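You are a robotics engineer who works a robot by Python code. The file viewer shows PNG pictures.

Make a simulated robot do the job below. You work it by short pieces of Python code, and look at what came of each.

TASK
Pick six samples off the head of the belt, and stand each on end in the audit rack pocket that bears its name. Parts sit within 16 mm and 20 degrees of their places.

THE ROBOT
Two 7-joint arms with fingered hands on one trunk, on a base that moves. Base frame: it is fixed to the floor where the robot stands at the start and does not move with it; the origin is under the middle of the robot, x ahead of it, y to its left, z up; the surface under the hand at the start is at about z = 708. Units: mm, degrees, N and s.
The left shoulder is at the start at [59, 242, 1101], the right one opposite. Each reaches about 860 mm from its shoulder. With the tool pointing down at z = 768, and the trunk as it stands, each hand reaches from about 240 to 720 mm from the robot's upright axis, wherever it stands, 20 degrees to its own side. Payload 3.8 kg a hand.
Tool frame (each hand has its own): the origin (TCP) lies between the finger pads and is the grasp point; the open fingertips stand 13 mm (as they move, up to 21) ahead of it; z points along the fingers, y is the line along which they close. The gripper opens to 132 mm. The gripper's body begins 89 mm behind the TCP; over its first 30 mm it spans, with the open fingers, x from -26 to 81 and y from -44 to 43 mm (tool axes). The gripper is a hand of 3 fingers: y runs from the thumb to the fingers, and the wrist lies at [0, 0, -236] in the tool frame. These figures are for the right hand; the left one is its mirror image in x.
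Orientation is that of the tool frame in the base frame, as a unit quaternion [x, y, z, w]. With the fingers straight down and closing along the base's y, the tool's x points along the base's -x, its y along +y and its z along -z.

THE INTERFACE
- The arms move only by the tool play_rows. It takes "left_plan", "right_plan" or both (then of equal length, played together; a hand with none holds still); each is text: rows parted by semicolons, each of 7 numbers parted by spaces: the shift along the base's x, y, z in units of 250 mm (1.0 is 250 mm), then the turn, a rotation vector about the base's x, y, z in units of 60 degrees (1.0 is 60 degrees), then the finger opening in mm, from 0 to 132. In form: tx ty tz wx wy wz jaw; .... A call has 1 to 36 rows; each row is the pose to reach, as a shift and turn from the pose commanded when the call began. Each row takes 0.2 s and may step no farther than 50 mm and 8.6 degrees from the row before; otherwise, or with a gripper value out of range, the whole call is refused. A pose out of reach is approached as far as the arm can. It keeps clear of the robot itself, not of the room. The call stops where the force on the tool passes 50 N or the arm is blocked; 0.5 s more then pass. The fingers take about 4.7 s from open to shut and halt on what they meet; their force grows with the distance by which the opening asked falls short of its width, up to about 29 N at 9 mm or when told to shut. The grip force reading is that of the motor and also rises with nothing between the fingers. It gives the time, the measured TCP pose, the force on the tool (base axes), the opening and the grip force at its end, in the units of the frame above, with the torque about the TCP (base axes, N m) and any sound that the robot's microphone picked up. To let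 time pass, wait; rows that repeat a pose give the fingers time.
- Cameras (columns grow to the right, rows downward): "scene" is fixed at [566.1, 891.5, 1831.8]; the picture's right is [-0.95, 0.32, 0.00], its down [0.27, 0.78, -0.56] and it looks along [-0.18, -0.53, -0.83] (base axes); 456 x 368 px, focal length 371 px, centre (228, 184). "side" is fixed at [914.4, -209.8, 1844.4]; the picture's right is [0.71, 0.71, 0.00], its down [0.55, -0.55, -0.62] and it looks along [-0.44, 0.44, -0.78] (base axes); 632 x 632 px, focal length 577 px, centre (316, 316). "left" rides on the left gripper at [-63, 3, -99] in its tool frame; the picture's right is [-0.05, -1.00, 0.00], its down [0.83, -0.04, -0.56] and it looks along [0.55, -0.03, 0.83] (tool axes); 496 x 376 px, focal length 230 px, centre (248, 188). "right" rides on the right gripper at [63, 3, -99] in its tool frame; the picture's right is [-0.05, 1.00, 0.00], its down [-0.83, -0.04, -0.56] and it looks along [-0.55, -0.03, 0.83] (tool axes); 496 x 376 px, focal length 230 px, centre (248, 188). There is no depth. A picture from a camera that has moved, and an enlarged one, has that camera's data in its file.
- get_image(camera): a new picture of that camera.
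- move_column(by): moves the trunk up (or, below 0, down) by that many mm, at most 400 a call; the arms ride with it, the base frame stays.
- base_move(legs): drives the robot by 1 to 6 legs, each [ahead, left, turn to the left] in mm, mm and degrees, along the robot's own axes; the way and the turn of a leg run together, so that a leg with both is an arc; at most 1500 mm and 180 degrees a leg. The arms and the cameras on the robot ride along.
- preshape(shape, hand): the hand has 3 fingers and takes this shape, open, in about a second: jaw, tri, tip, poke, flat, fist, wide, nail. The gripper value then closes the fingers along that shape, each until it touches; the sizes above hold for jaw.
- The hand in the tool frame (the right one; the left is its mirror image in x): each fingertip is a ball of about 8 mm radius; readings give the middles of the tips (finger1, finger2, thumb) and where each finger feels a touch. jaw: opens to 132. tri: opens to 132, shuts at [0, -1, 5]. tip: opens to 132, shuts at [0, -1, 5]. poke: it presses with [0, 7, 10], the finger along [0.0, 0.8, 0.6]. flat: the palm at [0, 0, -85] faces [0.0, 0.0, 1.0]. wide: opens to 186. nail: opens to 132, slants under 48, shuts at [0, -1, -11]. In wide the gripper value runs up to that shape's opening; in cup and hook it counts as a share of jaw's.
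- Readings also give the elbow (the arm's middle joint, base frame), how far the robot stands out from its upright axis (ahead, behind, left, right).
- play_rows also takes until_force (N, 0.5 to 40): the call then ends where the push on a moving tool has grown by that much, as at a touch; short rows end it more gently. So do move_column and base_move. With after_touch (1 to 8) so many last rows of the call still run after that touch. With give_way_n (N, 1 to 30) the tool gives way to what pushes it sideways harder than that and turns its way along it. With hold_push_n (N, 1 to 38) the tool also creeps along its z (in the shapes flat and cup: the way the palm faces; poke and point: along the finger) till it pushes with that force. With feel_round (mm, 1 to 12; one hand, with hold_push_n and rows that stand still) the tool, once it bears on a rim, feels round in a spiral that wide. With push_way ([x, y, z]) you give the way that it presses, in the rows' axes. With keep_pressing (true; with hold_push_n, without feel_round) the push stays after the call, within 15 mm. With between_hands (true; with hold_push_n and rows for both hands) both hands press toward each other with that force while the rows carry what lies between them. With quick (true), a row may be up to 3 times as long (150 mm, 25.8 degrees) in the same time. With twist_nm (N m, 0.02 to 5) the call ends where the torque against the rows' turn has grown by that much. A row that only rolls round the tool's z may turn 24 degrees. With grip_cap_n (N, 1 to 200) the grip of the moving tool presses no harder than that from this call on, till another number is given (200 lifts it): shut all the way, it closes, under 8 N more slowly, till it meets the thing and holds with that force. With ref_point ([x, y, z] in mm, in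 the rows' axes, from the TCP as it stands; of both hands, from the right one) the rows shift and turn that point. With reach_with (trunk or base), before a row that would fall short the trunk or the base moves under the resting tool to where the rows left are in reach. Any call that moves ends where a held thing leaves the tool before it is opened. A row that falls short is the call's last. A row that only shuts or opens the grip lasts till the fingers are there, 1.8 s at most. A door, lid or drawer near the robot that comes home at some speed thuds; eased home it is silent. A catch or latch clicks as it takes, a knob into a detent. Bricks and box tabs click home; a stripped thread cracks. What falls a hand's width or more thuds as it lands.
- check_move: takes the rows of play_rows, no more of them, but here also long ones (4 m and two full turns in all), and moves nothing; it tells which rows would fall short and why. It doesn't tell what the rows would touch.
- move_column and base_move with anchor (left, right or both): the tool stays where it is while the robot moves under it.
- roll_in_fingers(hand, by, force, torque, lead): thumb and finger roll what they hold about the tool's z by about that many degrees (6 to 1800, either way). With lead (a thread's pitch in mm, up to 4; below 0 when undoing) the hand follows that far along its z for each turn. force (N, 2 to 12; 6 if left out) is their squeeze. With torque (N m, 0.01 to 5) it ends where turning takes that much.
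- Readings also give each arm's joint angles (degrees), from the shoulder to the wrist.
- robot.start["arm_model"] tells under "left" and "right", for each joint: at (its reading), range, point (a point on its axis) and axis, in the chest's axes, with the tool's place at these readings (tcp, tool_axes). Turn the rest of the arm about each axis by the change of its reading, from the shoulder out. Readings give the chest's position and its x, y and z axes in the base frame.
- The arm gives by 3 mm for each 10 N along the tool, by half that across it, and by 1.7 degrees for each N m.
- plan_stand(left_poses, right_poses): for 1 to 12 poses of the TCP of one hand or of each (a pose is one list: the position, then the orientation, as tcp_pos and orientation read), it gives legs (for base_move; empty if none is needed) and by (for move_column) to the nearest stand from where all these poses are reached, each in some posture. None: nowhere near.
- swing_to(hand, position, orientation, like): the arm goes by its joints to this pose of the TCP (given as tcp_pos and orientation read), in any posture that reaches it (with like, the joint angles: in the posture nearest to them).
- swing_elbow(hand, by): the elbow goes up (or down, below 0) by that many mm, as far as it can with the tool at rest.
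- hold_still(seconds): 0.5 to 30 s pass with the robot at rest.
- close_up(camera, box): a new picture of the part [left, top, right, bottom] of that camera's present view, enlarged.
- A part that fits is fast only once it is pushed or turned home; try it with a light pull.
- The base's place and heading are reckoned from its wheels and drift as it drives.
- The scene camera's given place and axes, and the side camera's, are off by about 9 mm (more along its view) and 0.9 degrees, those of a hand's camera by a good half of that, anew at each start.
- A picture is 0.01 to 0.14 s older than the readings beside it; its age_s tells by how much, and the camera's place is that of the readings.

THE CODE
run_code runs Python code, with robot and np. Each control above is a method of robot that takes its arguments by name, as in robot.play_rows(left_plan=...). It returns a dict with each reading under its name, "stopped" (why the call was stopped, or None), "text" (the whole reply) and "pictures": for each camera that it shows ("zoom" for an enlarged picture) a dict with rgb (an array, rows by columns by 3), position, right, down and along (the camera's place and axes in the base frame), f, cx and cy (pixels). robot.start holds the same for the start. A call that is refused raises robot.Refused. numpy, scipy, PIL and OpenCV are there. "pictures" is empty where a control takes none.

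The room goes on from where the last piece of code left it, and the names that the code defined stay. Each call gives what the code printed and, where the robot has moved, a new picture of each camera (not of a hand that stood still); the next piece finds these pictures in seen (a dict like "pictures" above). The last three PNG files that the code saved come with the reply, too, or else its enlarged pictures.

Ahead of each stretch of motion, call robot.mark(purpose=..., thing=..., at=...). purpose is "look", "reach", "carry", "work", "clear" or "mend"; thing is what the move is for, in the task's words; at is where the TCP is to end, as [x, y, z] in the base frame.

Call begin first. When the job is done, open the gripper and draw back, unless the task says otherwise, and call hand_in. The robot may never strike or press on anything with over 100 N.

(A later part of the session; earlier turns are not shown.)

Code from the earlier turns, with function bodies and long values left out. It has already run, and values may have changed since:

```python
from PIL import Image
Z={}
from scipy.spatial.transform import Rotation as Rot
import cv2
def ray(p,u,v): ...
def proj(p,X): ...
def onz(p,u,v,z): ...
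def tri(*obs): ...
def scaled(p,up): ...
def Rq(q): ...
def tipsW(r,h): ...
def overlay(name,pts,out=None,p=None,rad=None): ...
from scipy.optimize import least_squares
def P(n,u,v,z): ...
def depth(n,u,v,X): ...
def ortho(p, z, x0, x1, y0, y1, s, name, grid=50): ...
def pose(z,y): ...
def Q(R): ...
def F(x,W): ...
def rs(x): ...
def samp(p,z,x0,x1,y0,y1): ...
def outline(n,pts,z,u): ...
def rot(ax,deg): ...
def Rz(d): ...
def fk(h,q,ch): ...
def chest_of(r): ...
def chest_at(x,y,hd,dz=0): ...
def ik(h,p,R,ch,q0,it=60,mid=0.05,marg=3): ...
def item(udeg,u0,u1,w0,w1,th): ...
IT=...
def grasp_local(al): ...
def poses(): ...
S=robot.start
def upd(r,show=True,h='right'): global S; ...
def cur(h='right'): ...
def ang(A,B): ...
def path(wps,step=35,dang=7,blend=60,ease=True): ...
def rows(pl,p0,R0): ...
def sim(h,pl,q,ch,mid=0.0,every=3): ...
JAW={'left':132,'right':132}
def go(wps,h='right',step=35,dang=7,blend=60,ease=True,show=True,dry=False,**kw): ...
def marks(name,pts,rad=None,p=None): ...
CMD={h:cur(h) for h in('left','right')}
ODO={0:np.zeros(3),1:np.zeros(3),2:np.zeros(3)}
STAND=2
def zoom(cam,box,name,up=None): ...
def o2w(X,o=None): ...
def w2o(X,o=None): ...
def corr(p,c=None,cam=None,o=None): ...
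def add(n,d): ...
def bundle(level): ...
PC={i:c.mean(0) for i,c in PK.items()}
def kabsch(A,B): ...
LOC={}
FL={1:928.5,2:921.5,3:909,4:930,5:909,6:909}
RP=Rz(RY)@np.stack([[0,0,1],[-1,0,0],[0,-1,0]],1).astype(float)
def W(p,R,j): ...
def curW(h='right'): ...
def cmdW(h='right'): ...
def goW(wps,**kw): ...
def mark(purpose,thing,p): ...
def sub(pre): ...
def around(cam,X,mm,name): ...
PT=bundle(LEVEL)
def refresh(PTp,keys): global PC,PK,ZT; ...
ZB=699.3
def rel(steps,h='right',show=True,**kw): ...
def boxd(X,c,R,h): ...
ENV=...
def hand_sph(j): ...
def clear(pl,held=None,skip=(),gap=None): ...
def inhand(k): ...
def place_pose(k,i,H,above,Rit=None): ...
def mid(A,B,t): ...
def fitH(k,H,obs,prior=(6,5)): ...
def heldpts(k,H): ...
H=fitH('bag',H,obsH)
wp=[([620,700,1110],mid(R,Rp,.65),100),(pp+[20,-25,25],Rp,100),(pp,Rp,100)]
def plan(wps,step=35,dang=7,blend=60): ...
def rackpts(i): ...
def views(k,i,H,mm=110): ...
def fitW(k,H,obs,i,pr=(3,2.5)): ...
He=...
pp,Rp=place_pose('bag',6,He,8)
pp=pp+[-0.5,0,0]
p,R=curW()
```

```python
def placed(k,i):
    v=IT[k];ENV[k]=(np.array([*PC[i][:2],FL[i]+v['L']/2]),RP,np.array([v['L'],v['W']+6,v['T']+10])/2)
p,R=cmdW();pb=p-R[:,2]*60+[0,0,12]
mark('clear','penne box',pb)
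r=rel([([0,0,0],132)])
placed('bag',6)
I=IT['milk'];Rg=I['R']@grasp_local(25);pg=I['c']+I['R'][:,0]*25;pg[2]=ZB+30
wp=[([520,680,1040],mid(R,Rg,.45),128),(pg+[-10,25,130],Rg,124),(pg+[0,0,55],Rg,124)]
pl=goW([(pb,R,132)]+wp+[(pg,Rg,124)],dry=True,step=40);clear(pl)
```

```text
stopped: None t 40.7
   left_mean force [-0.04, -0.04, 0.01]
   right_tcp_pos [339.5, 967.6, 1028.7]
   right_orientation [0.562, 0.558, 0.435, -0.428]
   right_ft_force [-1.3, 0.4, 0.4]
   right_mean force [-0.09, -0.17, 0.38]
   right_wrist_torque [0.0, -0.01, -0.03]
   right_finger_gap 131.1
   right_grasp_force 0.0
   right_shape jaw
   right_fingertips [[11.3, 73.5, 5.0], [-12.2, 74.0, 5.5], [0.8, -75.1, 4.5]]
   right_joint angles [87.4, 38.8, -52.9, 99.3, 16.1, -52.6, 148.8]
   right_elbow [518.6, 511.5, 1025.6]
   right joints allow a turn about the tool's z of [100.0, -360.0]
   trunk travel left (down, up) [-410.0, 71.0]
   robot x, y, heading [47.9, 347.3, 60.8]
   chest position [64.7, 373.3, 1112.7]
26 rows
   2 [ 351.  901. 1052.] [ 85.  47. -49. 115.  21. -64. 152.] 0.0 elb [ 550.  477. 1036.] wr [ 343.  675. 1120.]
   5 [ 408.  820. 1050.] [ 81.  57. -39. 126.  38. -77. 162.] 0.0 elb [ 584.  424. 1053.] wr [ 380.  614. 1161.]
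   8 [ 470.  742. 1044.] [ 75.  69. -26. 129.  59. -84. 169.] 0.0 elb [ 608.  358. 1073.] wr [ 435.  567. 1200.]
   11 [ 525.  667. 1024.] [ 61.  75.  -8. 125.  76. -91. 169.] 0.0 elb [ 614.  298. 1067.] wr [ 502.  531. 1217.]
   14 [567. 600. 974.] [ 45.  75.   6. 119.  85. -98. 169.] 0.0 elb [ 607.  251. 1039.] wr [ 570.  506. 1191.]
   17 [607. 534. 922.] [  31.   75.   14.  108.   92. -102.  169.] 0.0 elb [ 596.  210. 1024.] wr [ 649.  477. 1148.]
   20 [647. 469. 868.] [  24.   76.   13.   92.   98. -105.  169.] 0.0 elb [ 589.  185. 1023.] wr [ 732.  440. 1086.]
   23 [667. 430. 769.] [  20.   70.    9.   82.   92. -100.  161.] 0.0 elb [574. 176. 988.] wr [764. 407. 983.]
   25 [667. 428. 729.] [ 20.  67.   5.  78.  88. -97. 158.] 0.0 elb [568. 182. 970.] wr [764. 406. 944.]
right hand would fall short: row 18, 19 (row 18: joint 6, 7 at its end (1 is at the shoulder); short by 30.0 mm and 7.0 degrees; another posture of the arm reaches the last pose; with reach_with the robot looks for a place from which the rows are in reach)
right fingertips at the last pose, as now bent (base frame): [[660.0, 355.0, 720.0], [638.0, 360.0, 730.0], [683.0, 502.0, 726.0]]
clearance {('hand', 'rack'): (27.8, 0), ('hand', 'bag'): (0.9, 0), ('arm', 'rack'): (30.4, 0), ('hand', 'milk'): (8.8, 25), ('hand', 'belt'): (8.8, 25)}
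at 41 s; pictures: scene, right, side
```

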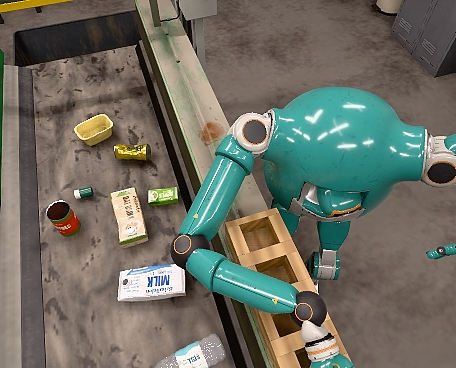

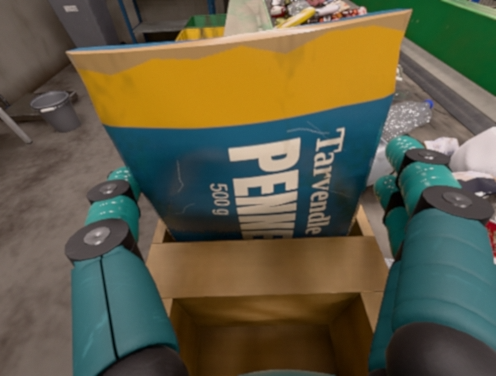

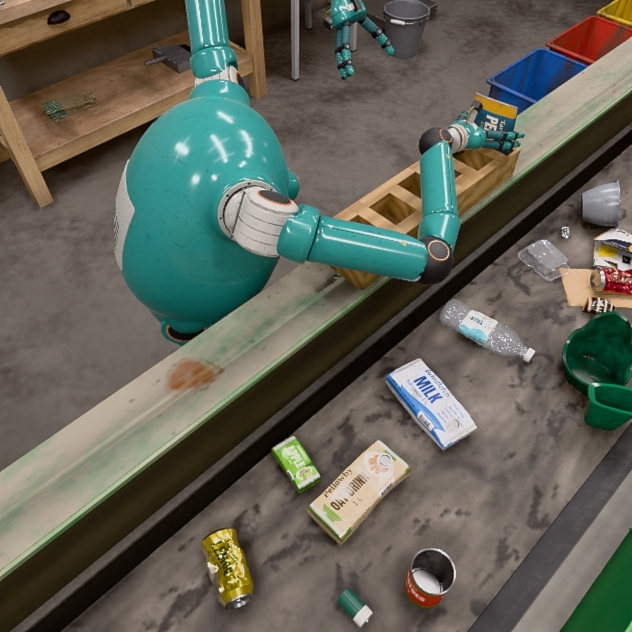

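```python
def ikW(p,R,q,ch=None):
    ch=ch or chest_of(S);p,R,_=W(np.array(p,float),R,0);return ik('right',p,R,ch,q,it=40,mid=0)
def jmid(qa,qb,j0,j1,n=5,ch=None,lift=0):
    ch=ch or chest_of(S);out=[]
    for t in np.arange(1,n)/n:
        p,R,_,_=fk('right',qa+(qb-qa)*t,ch);out.append((o2w(p)+[0,0,lift*np.sin(np.pi*t)],Rz(ODO[STAND][2])@R,j0+(j1-j0)*t))
    return out
ENV['bag']=(ENV['bag'][0]+[0,-8,0],RP,np.array([94.5,63,24]))
Rg=I['R']@grasp_local(20)
pb=p-R[:,2]*65+[0,0,15]
qa=ikW(pb,R,S['right_joint angles'])[0];pa=pg+[0,10,110]
qb=ikW(pa,Rg,[55,100,-40,80,100,-90,150])[0];print(qa,qb)
wp=jmid(qa,qb,132,124)+[(pa,Rg,124),(pg+[0,0,55],Rg,124)]
pl=goW([(pb,R,132)]+wp+[(pg,Rg,124)],dry=True,step=40);clear(pl)
```

```text
[ 85.859  46.239 -49.921 115.256  18.98  -61.835 150.728] [ 40.474 106.122 -41.611  91.189 126.051 -72.359 158.099]
27 rows
   2 [ 352.  909. 1042.] [ 85.  46. -50. 113.  20. -61. 151.] 0.0 elb [ 549.  478. 1034.] wr [ 345.  683. 1111.]
   5 [423. 868. 974.] [ 79.  54. -48. 114.  32. -64. 153.] 0.0 elb [ 575.  432. 1031.] wr [ 399.  666. 1093.]
   8 [496. 818. 900.] [ 74.  62. -47. 111.  46. -66. 153.] 0.0 elb [ 593.  388. 1033.] wr [ 463.  655. 1067.]
   11 [559. 742. 839.] [ 67.  69. -45. 107.  60. -67. 154.] 0.0 elb [ 606.  338. 1040.] wr [ 530.  627. 1043.]
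   14 [605. 653. 802.] [ 60.  78. -42. 104.  76. -69. 155.] 0.0 elb [ 613.  288. 1058.] wr [ 596.  585. 1028.]
   17 [636. 564. 792.] [ 52.  87. -39.  99.  92. -71. 157.] 0.0 elb [ 612.  243. 1088.] wr [ 658.  532. 1025.]
   20 [656. 485. 810.] [ 43.  97. -37.  95. 110. -72. 158.] 0.0 elb [ 604.  206. 1131.] wr [ 712.  469. 1039.]
   23 [667. 435. 803.] [ 35. 102. -39.  90. 123. -70. 157.] 0.0 elb [ 597.  190. 1152.] wr [ 744.  417. 1025.]
   26 [667. 428. 729.] [ 34.  93. -42.  85. 117. -66. 156.] 0.0 elb [ 602.  195. 1102.] wr [746. 410. 951.]
every row is in reach
right fingertips at the last pose, as now bent (base frame): [[660.0, 355.0, 720.0], [638.0, 360.0, 729.0], [683.0, 502.0, 726.0]]
clearance {('hand', 'rack'): (-40.0, 6), ('hand', 'bag'): (1.7, 0), ('arm', 'rack'): (30.6, 0), ('hand', 'ledge'): (0.2, 8), ('hand', 'bottle'): (5.4, 13), ('hand', 'pots'): (57.3, 16), ('hand', 'milk'): (10.3, 26), ('hand', 'belt'): (9.4, 26)}
at 41 s; pictures: scene, side
```

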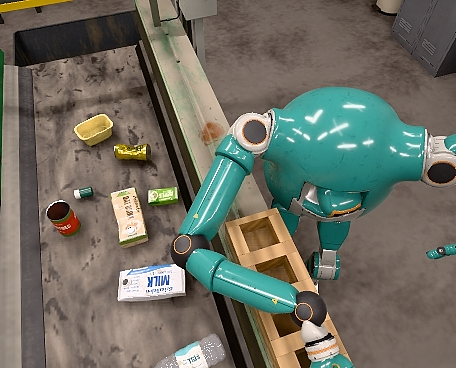

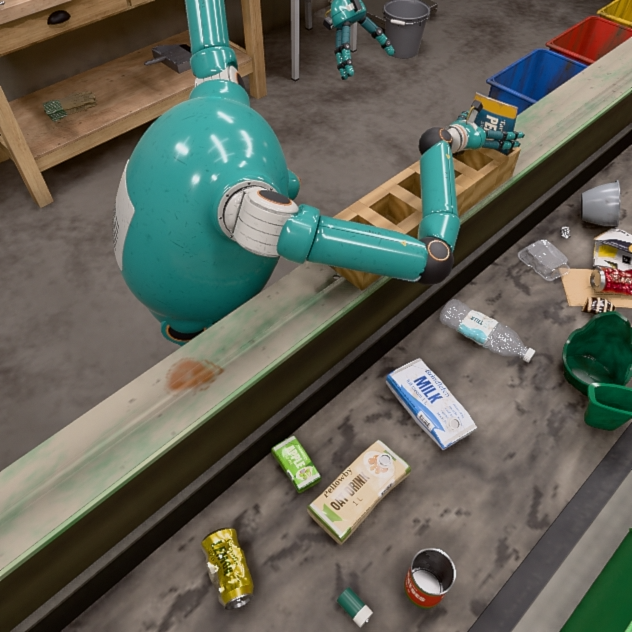

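```python
def withz(w,zs): return [(np.array([p[0],p[1],z]),R,j) for (p,R,j),z in zip(w,zs)]
wp=withz(jmid(qa,qb,132,124),[1060,1045,985,910])+[(pa,Rg,124),(pg+[0,0,55],Rg,124)]
pl=goW([(pb,R,132)]+wp+[(pg,Rg,124)],dry=True,step=40,blend=40);clear(plan([(pb,R,132)]+wp+[(pg,Rg,124)],10,1.75,40))
```

```text
26 rows
   2 [ 350.  905. 1058.] [ 86.  47. -49. 114.  22. -63. 151.] 0.0 elb [ 551.  479. 1043.] wr [ 344.  679. 1126.]
   5 [ 436.  863. 1060.] [ 89.  58. -44. 113.  47. -72. 149.] 0.0 elb [ 581.  443. 1086.] wr [ 409.  666. 1188.]
   8 [ 512.  800. 1053.] [ 90.  67. -39. 108.  67. -82. 149.] 0.0 elb [ 600.  401. 1113.] wr [ 479.  648. 1231.]
   11 [ 574.  719. 1035.] [ 86.  76. -35. 103.  82. -91. 151.] 0.0 elb [ 612.  351. 1127.] wr [ 550.  618. 1248.]
   14 [616. 625. 989.] [ 75.  87. -32. 101.  95. -93. 156.] 0.0 elb [ 616.  284. 1135.] wr [ 616.  571. 1219.]
   17 [643. 537. 930.] [ 58.  98. -32.  99. 107. -86. 159.] 0.0 elb [ 606.  222. 1156.] wr [ 676.  513. 1163.]
   20 [661. 465. 866.] [ 44. 105. -37.  94. 121. -76. 159.] 0.0 elb [ 594.  194. 1175.] wr [ 727.  448. 1092.]
   23 [667. 429. 769.] [ 36.  99. -43.  88. 121. -67. 156.] 0.0 elb [ 600.  192. 1134.] wr [746. 411. 991.]
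   25 [667. 428. 729.] [ 36.  94. -45.  85. 118. -65. 155.] 0.0 elb [ 603.  197. 1105.] wr [746. 410. 951.]
every row is in reach
right fingertips at the last pose, as now bent (base frame): [[660.0, 355.0, 720.0], [638.0, 360.0, 729.0], [683.0, 502.0, 726.0]]
clearance {('hand', 'rack'): (23.7, 0), ('hand', 'bag'): (1.7, 1), ('arm', 'rack'): (27.1, 0), ('hand', 'milk'): (10.3, 96), ('hand', 'belt'): (9.4, 96)}
at 41 s; pictures: scene, side
```

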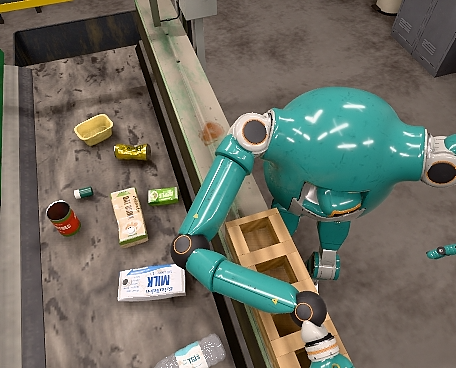

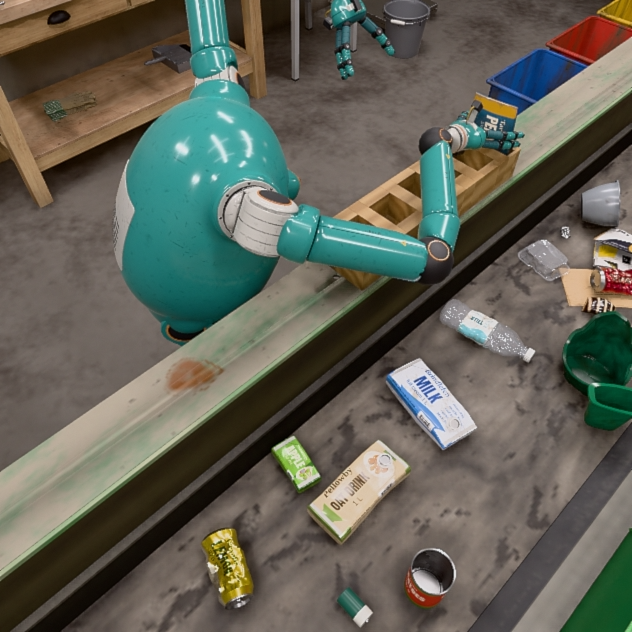

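```python
mark('clear','penne box',pb)
r=goW([(pb,R,132)],step=25,show=False);assert not r['stopped']
mark('reach','milk carton',pg)
r=goW(wp+[(pg,Rg,124)],step=38,blend=40)
zoom('right',[60,0,440,288],'h10');marks('h10',sub('milk'))
around('side',curW()[0],120,'t8')
around('scene',curW()[0],100,'t9');
```

```text
err [0.4 0.7 1.4] 0.19
stopped: None t 47.5
   right_tcp_pos [669.1, 428.3, 727.2]
   right_orientation [0.978, -0.112, -0.173, -0.022]
   right_ft_force [-0.1, 0.0, -0.3]
   right_wrist_torque [-0.01, -0.01, 0.03]
   right_finger_gap 122.2
   right_grasp_force 0.1
   right_shape jaw
   right_fingertips [[12.5, 70.3, 4.6], [-12.0, 69.7, 4.9], [0.0, -70.9, 4.1]]
   right_joint angles [36.8, 94.0, -45.6, 84.6, 118.6, -64.7, 154.8]
   right_elbow [603.2, 195.2, 1105.4]
   right joints allow a turn about the tool's z of [20.0, -330.0]
   trunk travel left (down, up) [-410.0, 71.0]
   robot x, y, heading [47.9, 347.3, 60.8]
   chest position [64.7, 373.2, 1113.1]
err [ 1.9 -0.1 -2.1] 0.27
h10 milk_sp [521. 365.]
h10 milk_M1 [562. 696.]
h10 milk_M2 [456. 698.]
h10 milk_K1 [574. 590.]
h10 milk_K2 [423. 585.]
h10 milk_t1 [650. 721.]
h10 milk_t2 [407. 724.]
h10 milk_t3 [102. 108.]
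h10 milk_t4 [928.  44.]
at 48 s; pictures: scene, right, side, h10.png, t8.png, t9.png
```

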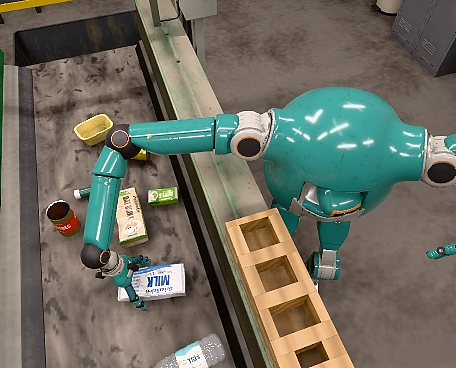

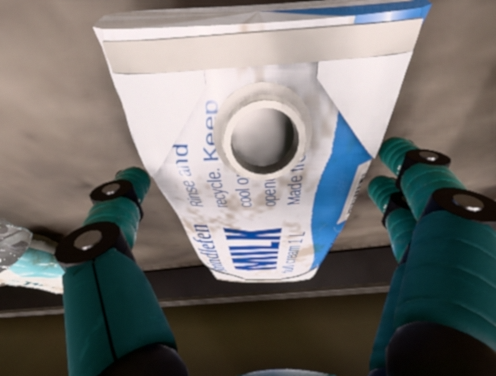

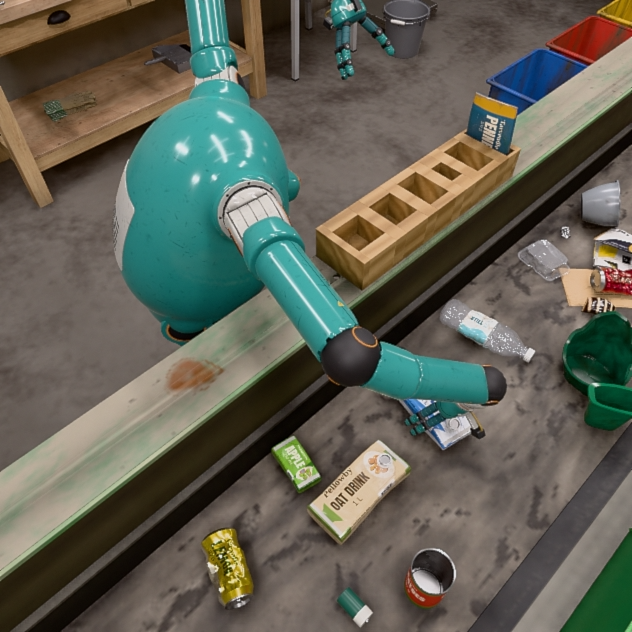

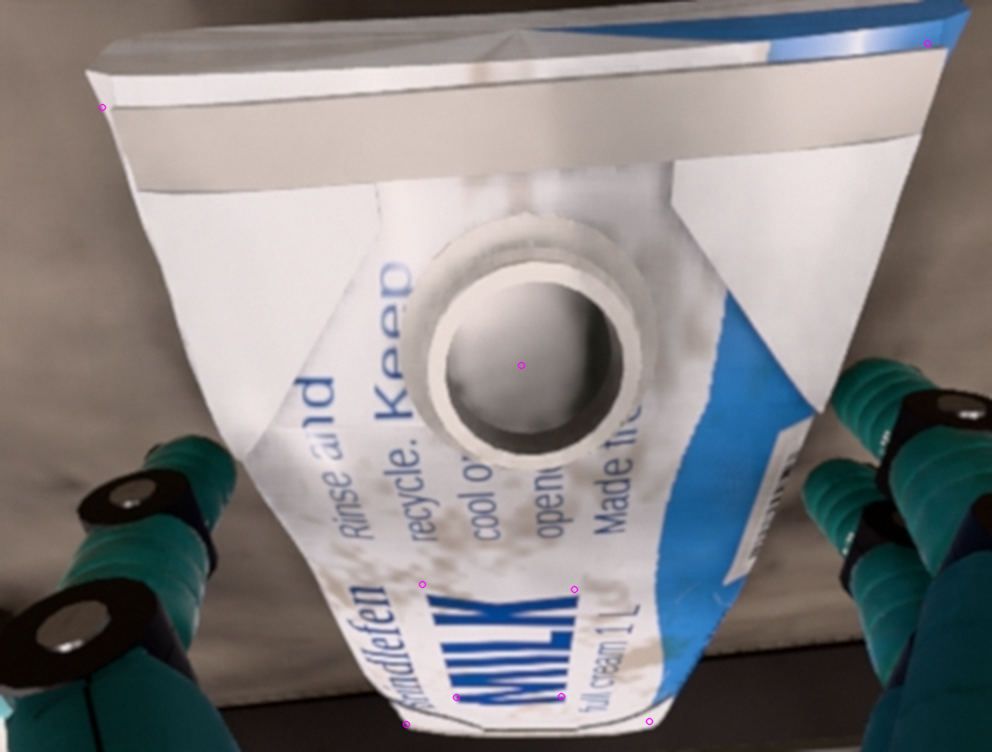

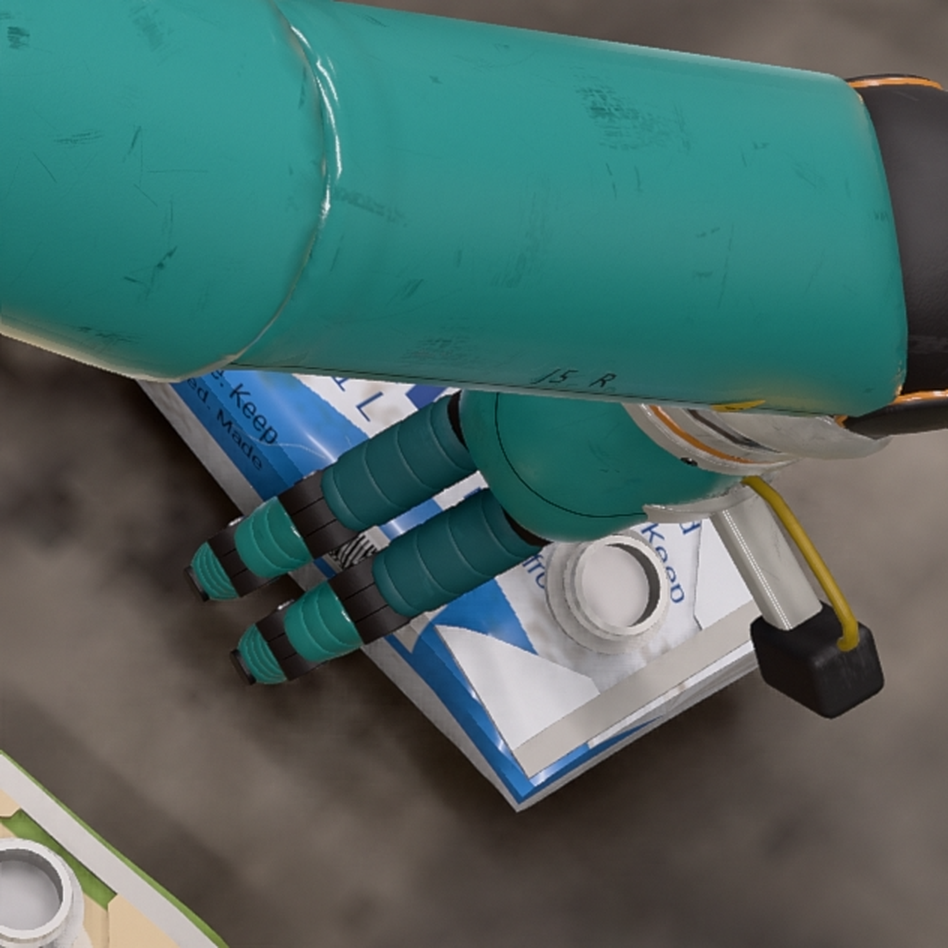

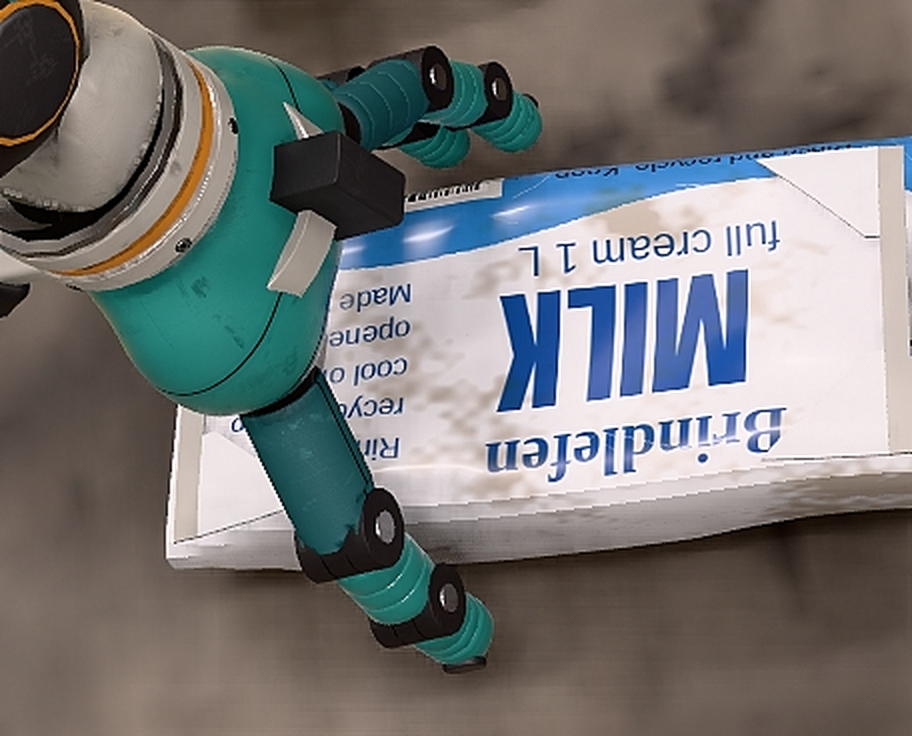

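```python
H=inhand('milk')
H0=fitH('milk',H,{'h10':dict(sp=(534,368),M1=(565,704),M2=(459,706),K1=(579,597),K2=(427,595),t3=(112,108),t4=(947,49))},prior=(4,1))
r=rel([([0,0,0],75)],grip_cap_n=12)
zoom('right',[60,0,460,303],'h11');marks('h11',heldpts('milk',H0))
around('scene',curW()[0],100,'t9');marks('t9',sub('milk'))
```

```text
dH [-0.701  0.966 -1.857  0.222 -0.502  0.23 ] res mm [ 0.   0.3  0.   0.1 -0.2 -0.   0.3  0.1  0.  -0.6 -0.1  0.1 -0.1 -0.1]
stopped: None t 49.0
   left_mean force [-0.34, 0.14, 0.06]
   right_tcp_pos [668.9, 428.3, 727.6]
   right_orientation [0.978, -0.112, -0.173, -0.022]
   right_ft_force [-0.3, 0.1, -0.3]
   right_mean force [-0.33, -0.14, 0.17]
   right_wrist_torque [-0.01, 0.03, 0.0]
   right_finger_gap 86.0
   right_grasp_force 12.0
   right_shape jaw
   right_fingertips [[11.7, 49.4, 4.6], [-12.6, 49.6, 5.2], [0.0, -55.5, 3.9]]
   right_touch [[10.5, 43.1, 4.3], [-12.2, 44.4, 4.7], [0.1, -49.3, 2.8]]
   right_joint angles [36.8, 94.1, -45.6, 84.7, 118.6, -64.6, 154.9]
   right_elbow [605.4, 195.7, 1108.5]
   right joints allow a turn about the tool's z of [20.0, -330.0]
   trunk travel left (down, up) [-410.0, 71.0]
   robot x, y, heading [47.9, 347.4, 60.8]
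   chest position [64.6, 373.2, 1113.0]
h11 milk_sp [507. 352.]
h11 milk_M1 [537. 669.]
h11 milk_M2 [435. 671.]
h11 milk_K1 [551. 568.]
h11 milk_K2 [405. 563.]
h11 milk_t1 [620. 693.]
h11 milk_t2 [387. 696.]
h11 milk_t3 [104. 103.]
h11 milk_t4 [898.  46.]
t9 milk_sp [253. 351.]
t9 milk_M1 [748. 270.]
t9 milk_M2 [746. 382.]
t9 milk_K1 [500. 296.]
t9 milk_K2 [499. 412.]
t9 milk_t1 [904. 147.]
t9 milk_t3 [174. 543.]
t9 milk_t4 [197. 236.]
at 49 s; pictures: scene, right, side, h11.png, t9.png
```

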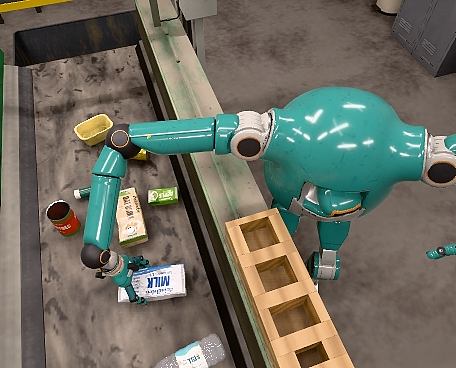

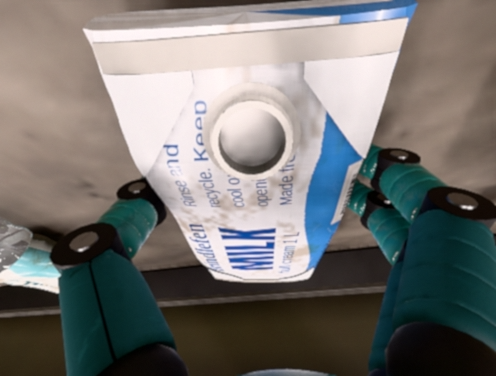

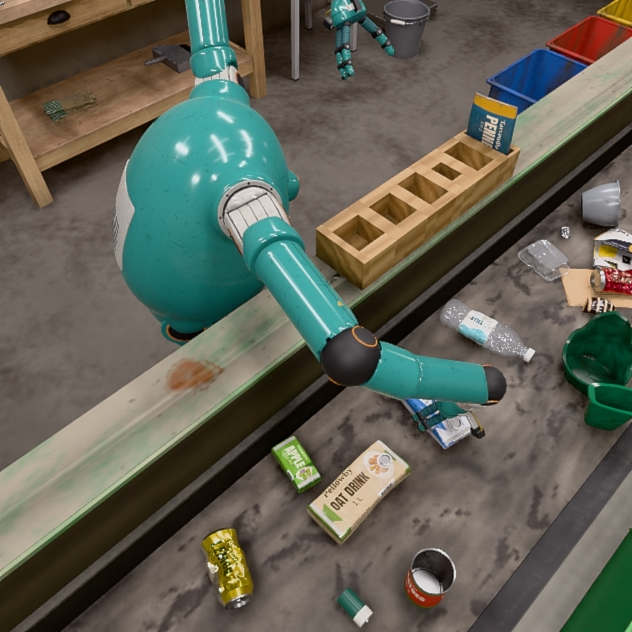

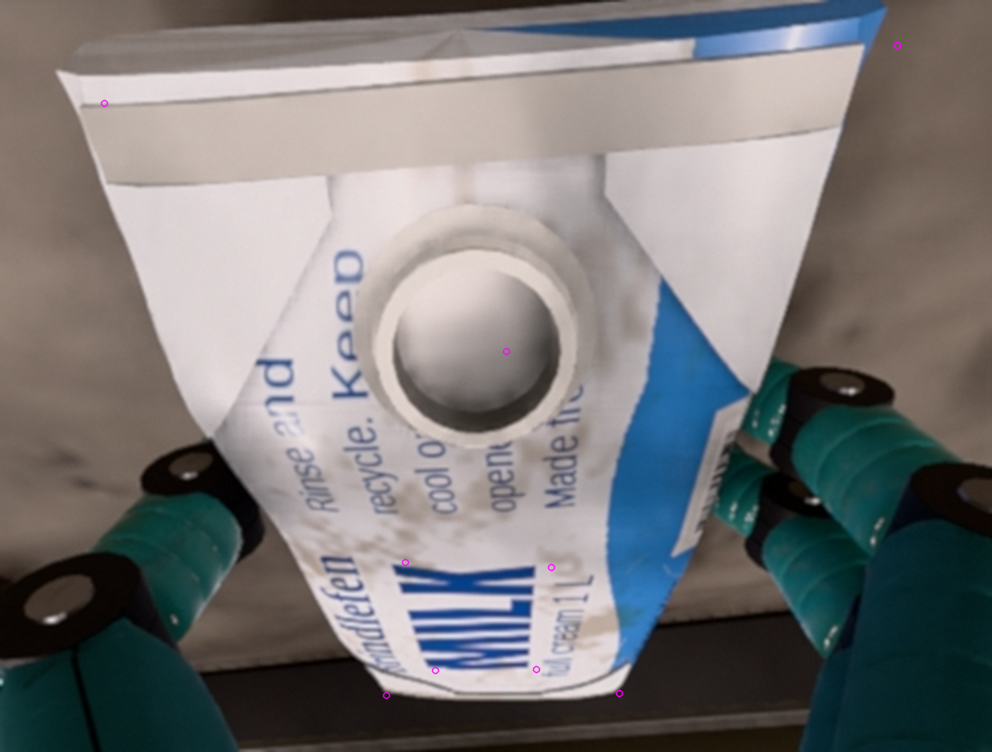

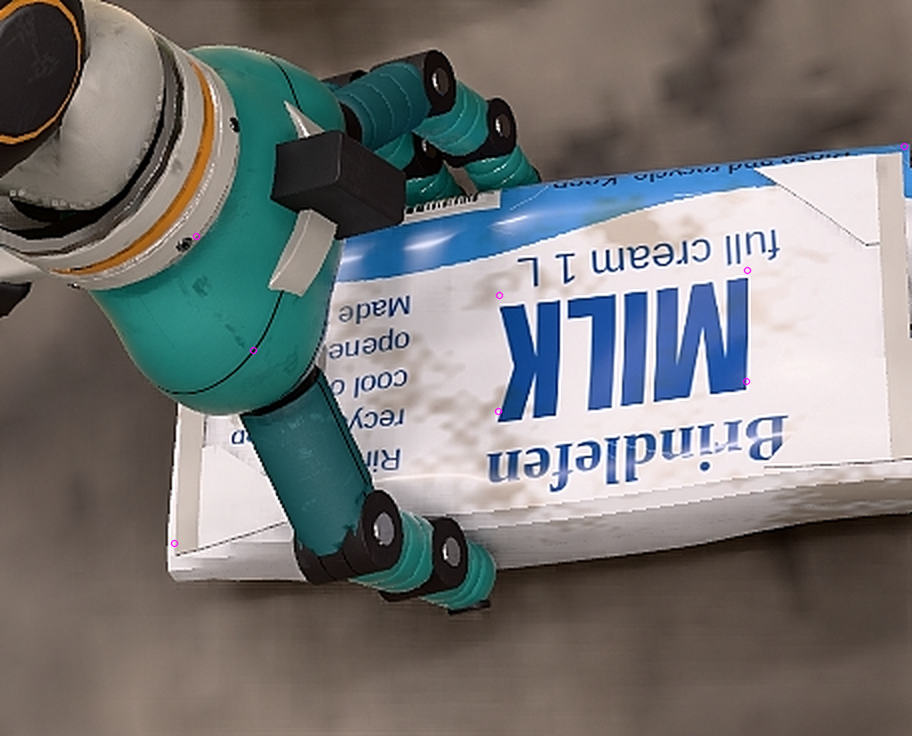

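```python
H=fitH('milk',H0,{'h11':dict(sp=(475,351),M1=(527,668),M2=(428,671),K1=(535,566),K2=(391,566),t3=(81,105),t4=(864,44))},prior=(4,1))
Hm=H
pp,Rp=place_pose('milk',5,H,16);pp+=[0,-1.5,0];p,R=cmdW()
pa=p+[5,10,90];qa=ikW(pa,R,S['right_joint angles'])[0]
pb=pp+[25,-20,22];qb=ikW(pb,Rp,[100,50,-50,110,35,-65,150])[0];print(qa,qb)
wp=[(pa,R,75)]+withz(jmid(qa,qb,75,75),[930,1030,1110,1150])+[(pb,Rp,75),(pp,Rp,75)]
pl=goW(wp+[(pp-[0,0,94],Rp,75)],dry=True,step=38,blend=40);clear(plan(wp,10,1.75,40),('milk',H),['milk'],90);clear(pl,None,['milk'],90)
```

```text
dH [-0.038 -2.967  0.342 -0.163 -0.115 -0.282] res mm [ 0.4  0.   0.2  0.3 -0.4 -0.1  0.3  0.2  0.1 -0.9 -0.4  0.2 -0.2  0.1]
[ 39.776 103.151 -41.685  89.104 123.982 -71.855 157.54 ] [ 99.032  57.6   -47.41  116.839  43.185 -65.16  147.035]
28 rows
   2 [670. 439. 803.] [ 39. 102. -43.  89. 123. -70. 157.] 0.0 elb [ 599.  193. 1150.] wr [ 748.  420. 1025.]
   5 [657. 498. 894.] [ 50. 103. -36.  95. 118. -79. 158.] 0.0 elb [ 598.  203. 1168.] wr [ 717.  473. 1121.]
   8 [636. 573. 974.] [ 66.  94. -30.  97. 107. -90. 158.] 0.0 elb [ 610.  242. 1150.] wr [ 671.  530. 1203.]
   11 [ 607.  654. 1045.] [ 82.  83. -30.  96.  97. -97. 154.] 0.0 elb [ 615.  310. 1142.] wr [ 618.  580. 1270.]
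   14 [ 565.  736. 1105.] [ 94.  73. -33.  96.  86. -95. 148.] 0.0 elb [ 606.  375. 1149.] wr [ 556.  621. 1311.]
   17 [ 506.  803. 1138.] [ 98.  66. -35. 101.  75. -86. 143.] 0.0 elb [ 593.  415. 1147.] wr [ 487.  643. 1310.]
   20 [ 433.  848. 1151.] [ 97.  60. -38. 110.  59. -76. 143.] 0.0 elb [ 582.  442. 1131.] wr [ 418.  647. 1275.]
   23 [ 355.  881. 1137.] [ 95.  52. -44. 116.  39. -68. 145.] 0.0 elb [ 562.  477. 1101.] wr [ 354.  659. 1217.]
   26 [ 341.  891. 1048.] [ 86.  48. -50. 117.  25. -64. 149.] 0.0 elb [ 553.  475. 1044.] wr [ 341.  668. 1127.]
   27 [ 341.  891. 1036.] [ 85.  48. -50. 117.  23. -63. 150.] 0.0 elb [ 553.  473. 1037.] wr [ 341.  668. 1115.]
every row is in reach
right fingertips at the last pose, as now bent (base frame): [[390.0, 901.0, 1046.0], [391.0, 893.0, 1023.0], [285.0, 895.0, 1035.0]]
clearance {('hand', 'belt'): (12.8, 0), ('item', 'rail'): (54.6, 0), ('item', 'belt'): (7.0, 0), ('item', 'rack'): (15.9, 91), ('item', 'bag'): (28.0, 91), ('hand', 'bag'): (43.9, 91)}
clearance {('hand', 'belt'): (21.8, 0), ('hand', 'bag'): (32.9, 27), ('hand', 'rack'): (28.0, 27), ('arm', 'rack'): (50.1, 27)}
at 49 s; pictures: scene, side
```

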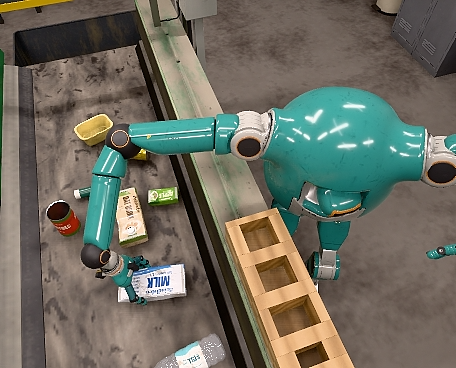

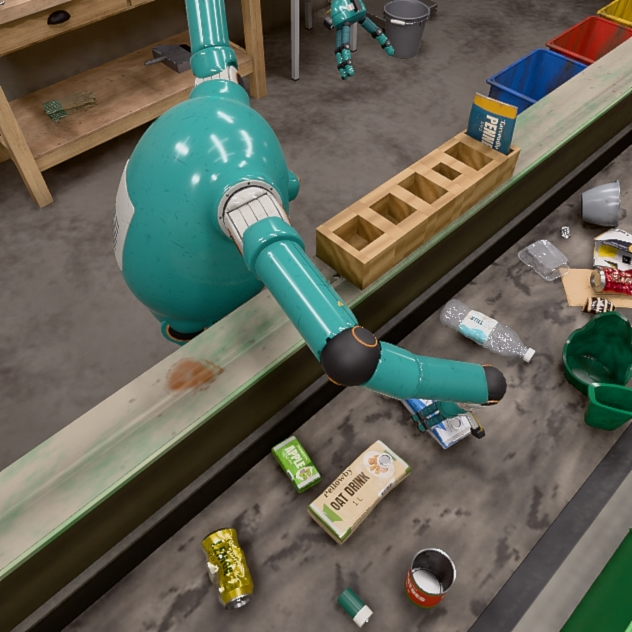

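```python
mark('carry','milk carton',pp-[0,0,94])
r=goW(wp,step=34,blend=40)
views('milk',5,H)
```

```text
stopped: None t 55.1
   right_tcp_pos [339.9, 891.6, 1130.0]
   right_orientation [0.576, 0.579, 0.406, -0.41]
   right_ft_force [-0.7, 0.5, 0.3]
   right_wrist_torque [-0.03, -0.03, -0.01]
   right_finger_gap 85.1
   right_grasp_force 12.4
   right_shape jaw
   right_fingertips [[11.7, 49.4, 4.6], [-12.6, 49.6, 5.2], [0.0, -55.5, 3.9]]
   right_touch [[10.9, 43.5, 4.3], [-12.4, 43.7, 5.0], [0.3, -49.5, 2.9]]
   right_joint angles [95.7, 49.3, -45.3, 114.4, 37.2, -68.3, 145.1]
   right_elbow [552.6, 488.6, 1094.3]
   right joints allow a turn about the tool's z of [100.0, -330.0]
   trunk travel left (down, up) [-410.0, 71.0]
   robot x, y, heading [47.9, 347.3, 60.8]
   chest position [64.8, 373.4, 1112.3]
err [-0.9  0.4  0. ] 0.51
vS milk_M1 [460. 495.]
vS milk_M2 [351. 435.]
vS milk_K1 [525. 232.]
vS milk_K2 [415. 171.]
vS milk_t1 [548. 709.]
vS milk_t2 [252. 546.]
vS 5mm [180. 624.]
vS 5mp [343. 513.]
vS 5pp [693. 700.]
vS 5pm [530. 818.]
vL milk_M1 [385. 522.]
vL milk_M2 [406. 477.]
vL milk_t1 [382. 408.]
vL milk_t2 [445. 251.]
vL 5mm [399. 141.]
vL 5mp [702. 156.]
vL 5pp [580. 359.]
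vL 5pm [340. 346.]
vH milk_sp [446. 109.]
vH milk_M1 [507. 529.]
vH milk_M2 [373. 531.]
vH milk_K1 [520. 393.]
vH milk_K2 [328. 387.]
vH milk_t1 [619. 561.]
vH milk_t2 [311. 564.]
vH 5mm [292. 624.]
vH 5mp [309. 422.]
vH 5pp [609. 413.]
vH 5pm [643. 618.]
at 55 s; pictures: scene, right, side, vS.png, vL.png, vH.png
```

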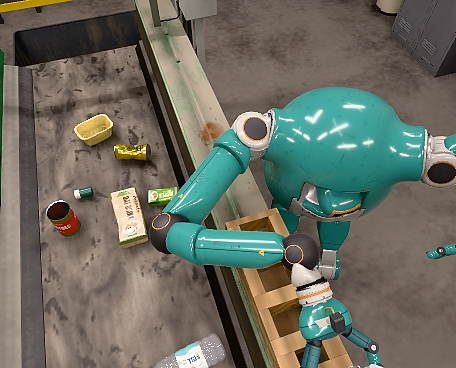

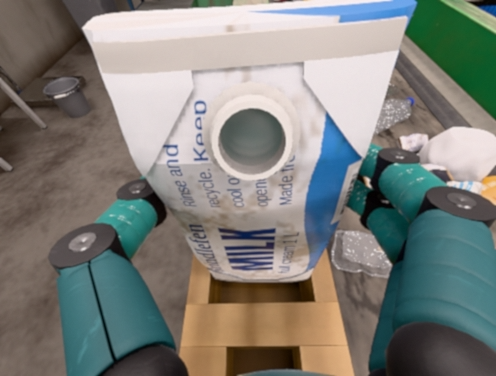

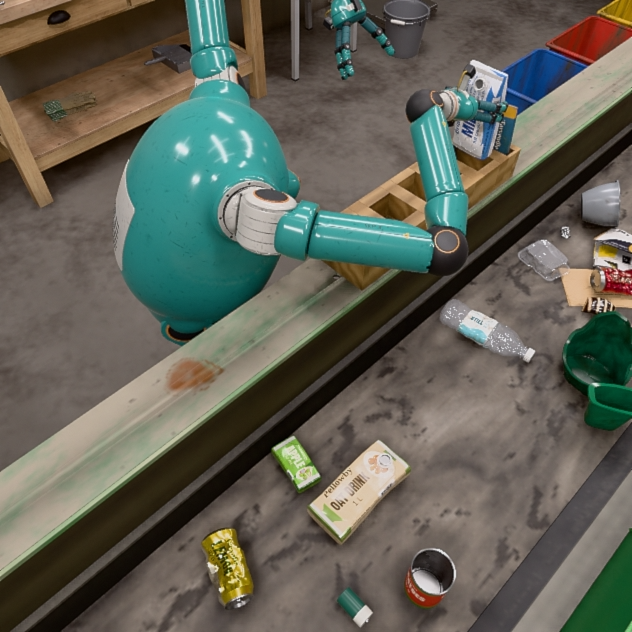

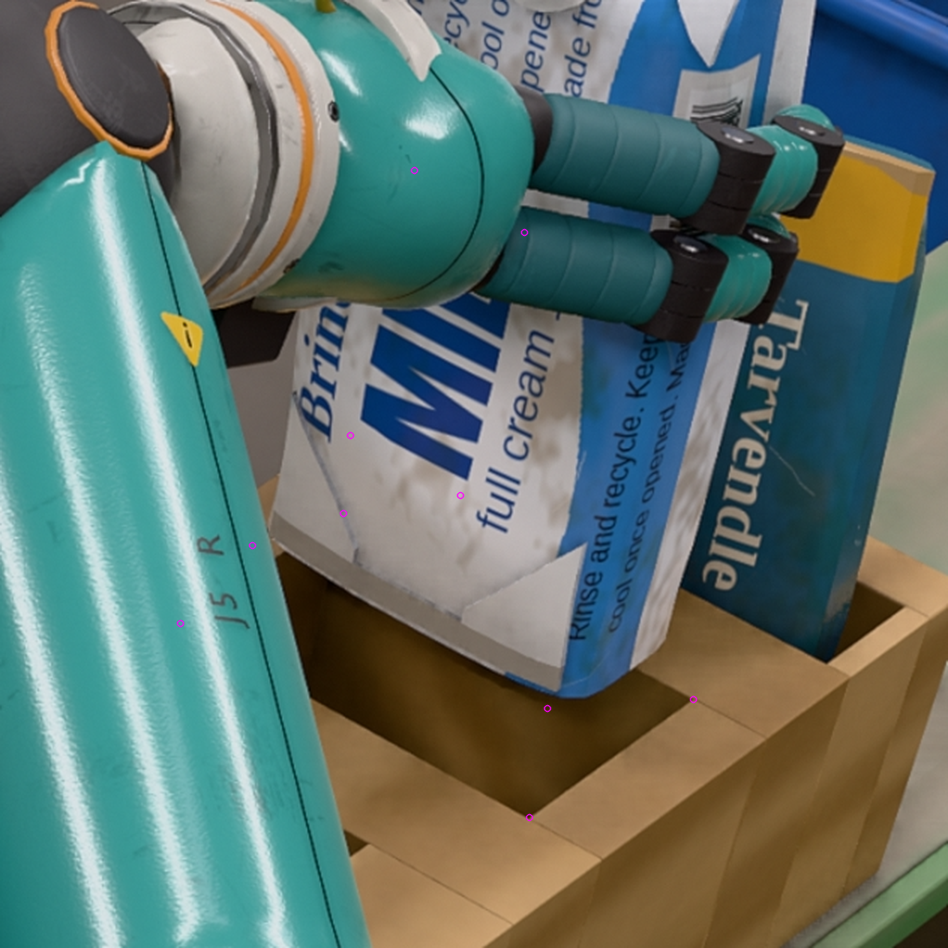

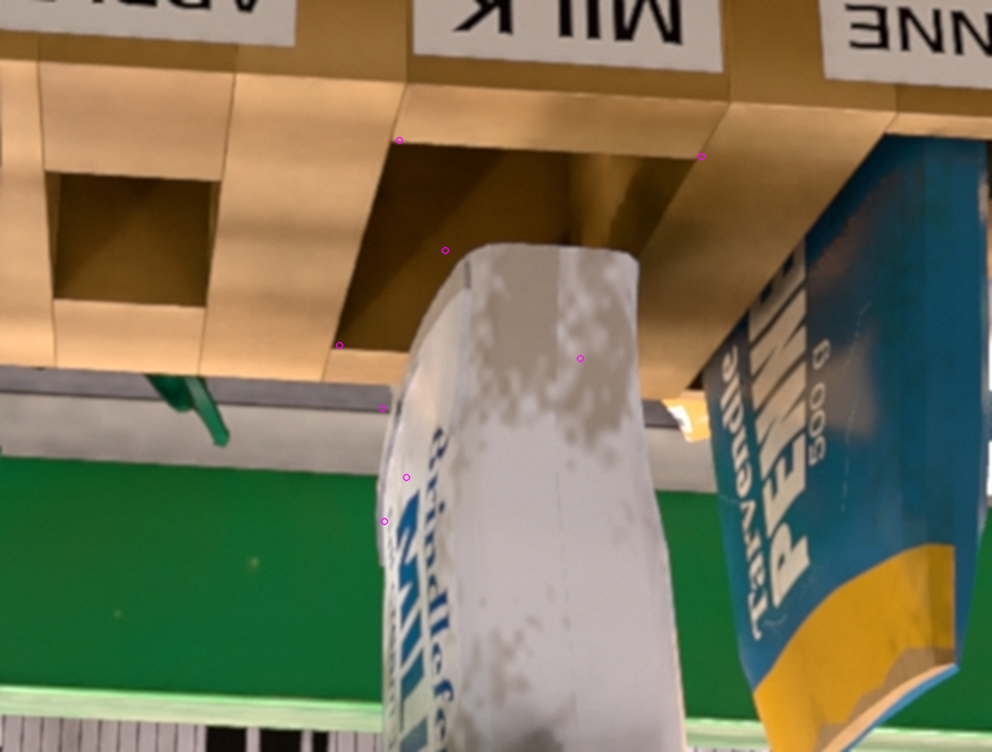

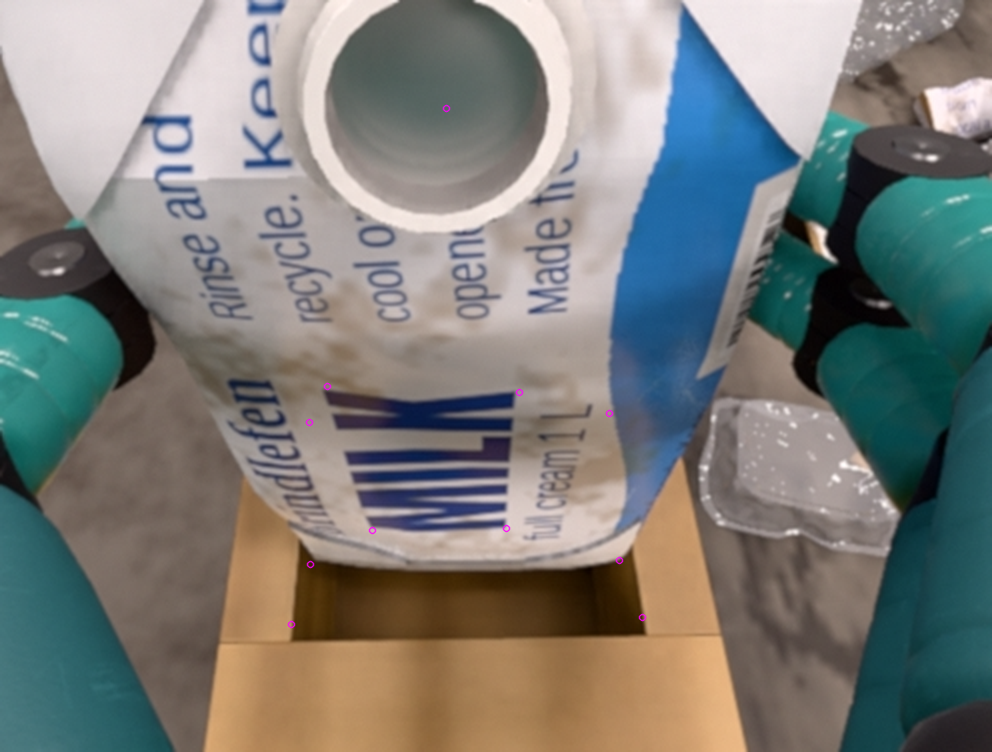

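```python
He=fitW('milk',H,{'vS':dict(M1=(468,481),M2=(359,421),t1=(559,696),t2=(272,538)),
'vL':{**dict(t2=(468,259),M2=(418,491)),'5mm':(391,142),'5mp':(699,159),'5pm':(334,348)},
'vH':{**dict(sp=(437,105),M1=(504,529),M2=(371,532),K1=(515,393),K2=(323,391),t1=(618,560),t2=(314,560)),'5mm':(292,641),'5pm':(647,635)}},5)
pp,Rp=place_pose('milk',5,He,8);print(pp,curW()[0],cmdW()[0])
def boxdraw(n,k,H):
    p,R=curW();v=IT[k];c=corr(Z[n]);im=Z[n]['rgb'].copy()
    g=np.array([[a,b,d] for a in(-.5,.5) for b in(-.5,.5) for d in(-.5,.5)]);uv=proj(c,p+(H[0]+(g*[v['L'],v['W'],v['T']])@H[1].T)@R.T).astype(int)
    for a in range(8):
        for b in range(a):
            if np.abs(g[a]-g[b]).sum()==1: cv2.line(im,tuple(map(int,uv[a])),tuple(map(int,uv[b])),(255,0,255),1)
    Image.fromarray(im).save(n+'.png')
boxdraw('vS','milk',He);boxdraw('vL','milk',He)
```

```text
dH [ 0.714 -0.276 -0.805 -0.918  0.494 -0.183] hand err [-0.49   3.073  0.934  0.554 -0.175 -0.233] left [ 1.192  1.374 -1.427] 
res mm [ 0.2  0.2  0.5  0.3  0.  -0.4 -1.2 -1.3 -0.7  0.1  0.4 -1.   0.5  0.3 -0.4  0.   0.2  0.1 -0.4  0.7  0.5 -0.2  0.2 -0.7  0.2  0.3  0.  -0.7  0.9  0.2 -0.7
  0.2 -0.2  0.3 -0.4 -0.2]
bottom-pocket [-0.5  3.4 18. ] centre-pocket [ -1.6   1.7 119.5] rot err [ 0.99 -0.64 -0.54]
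[ 350.756  888.467 1120.11 ] [ 348.8    889.656 1130.   ] [ 349.742  889.285 1129.957]
at 55 s; pictures: vS.png, vL.png
```

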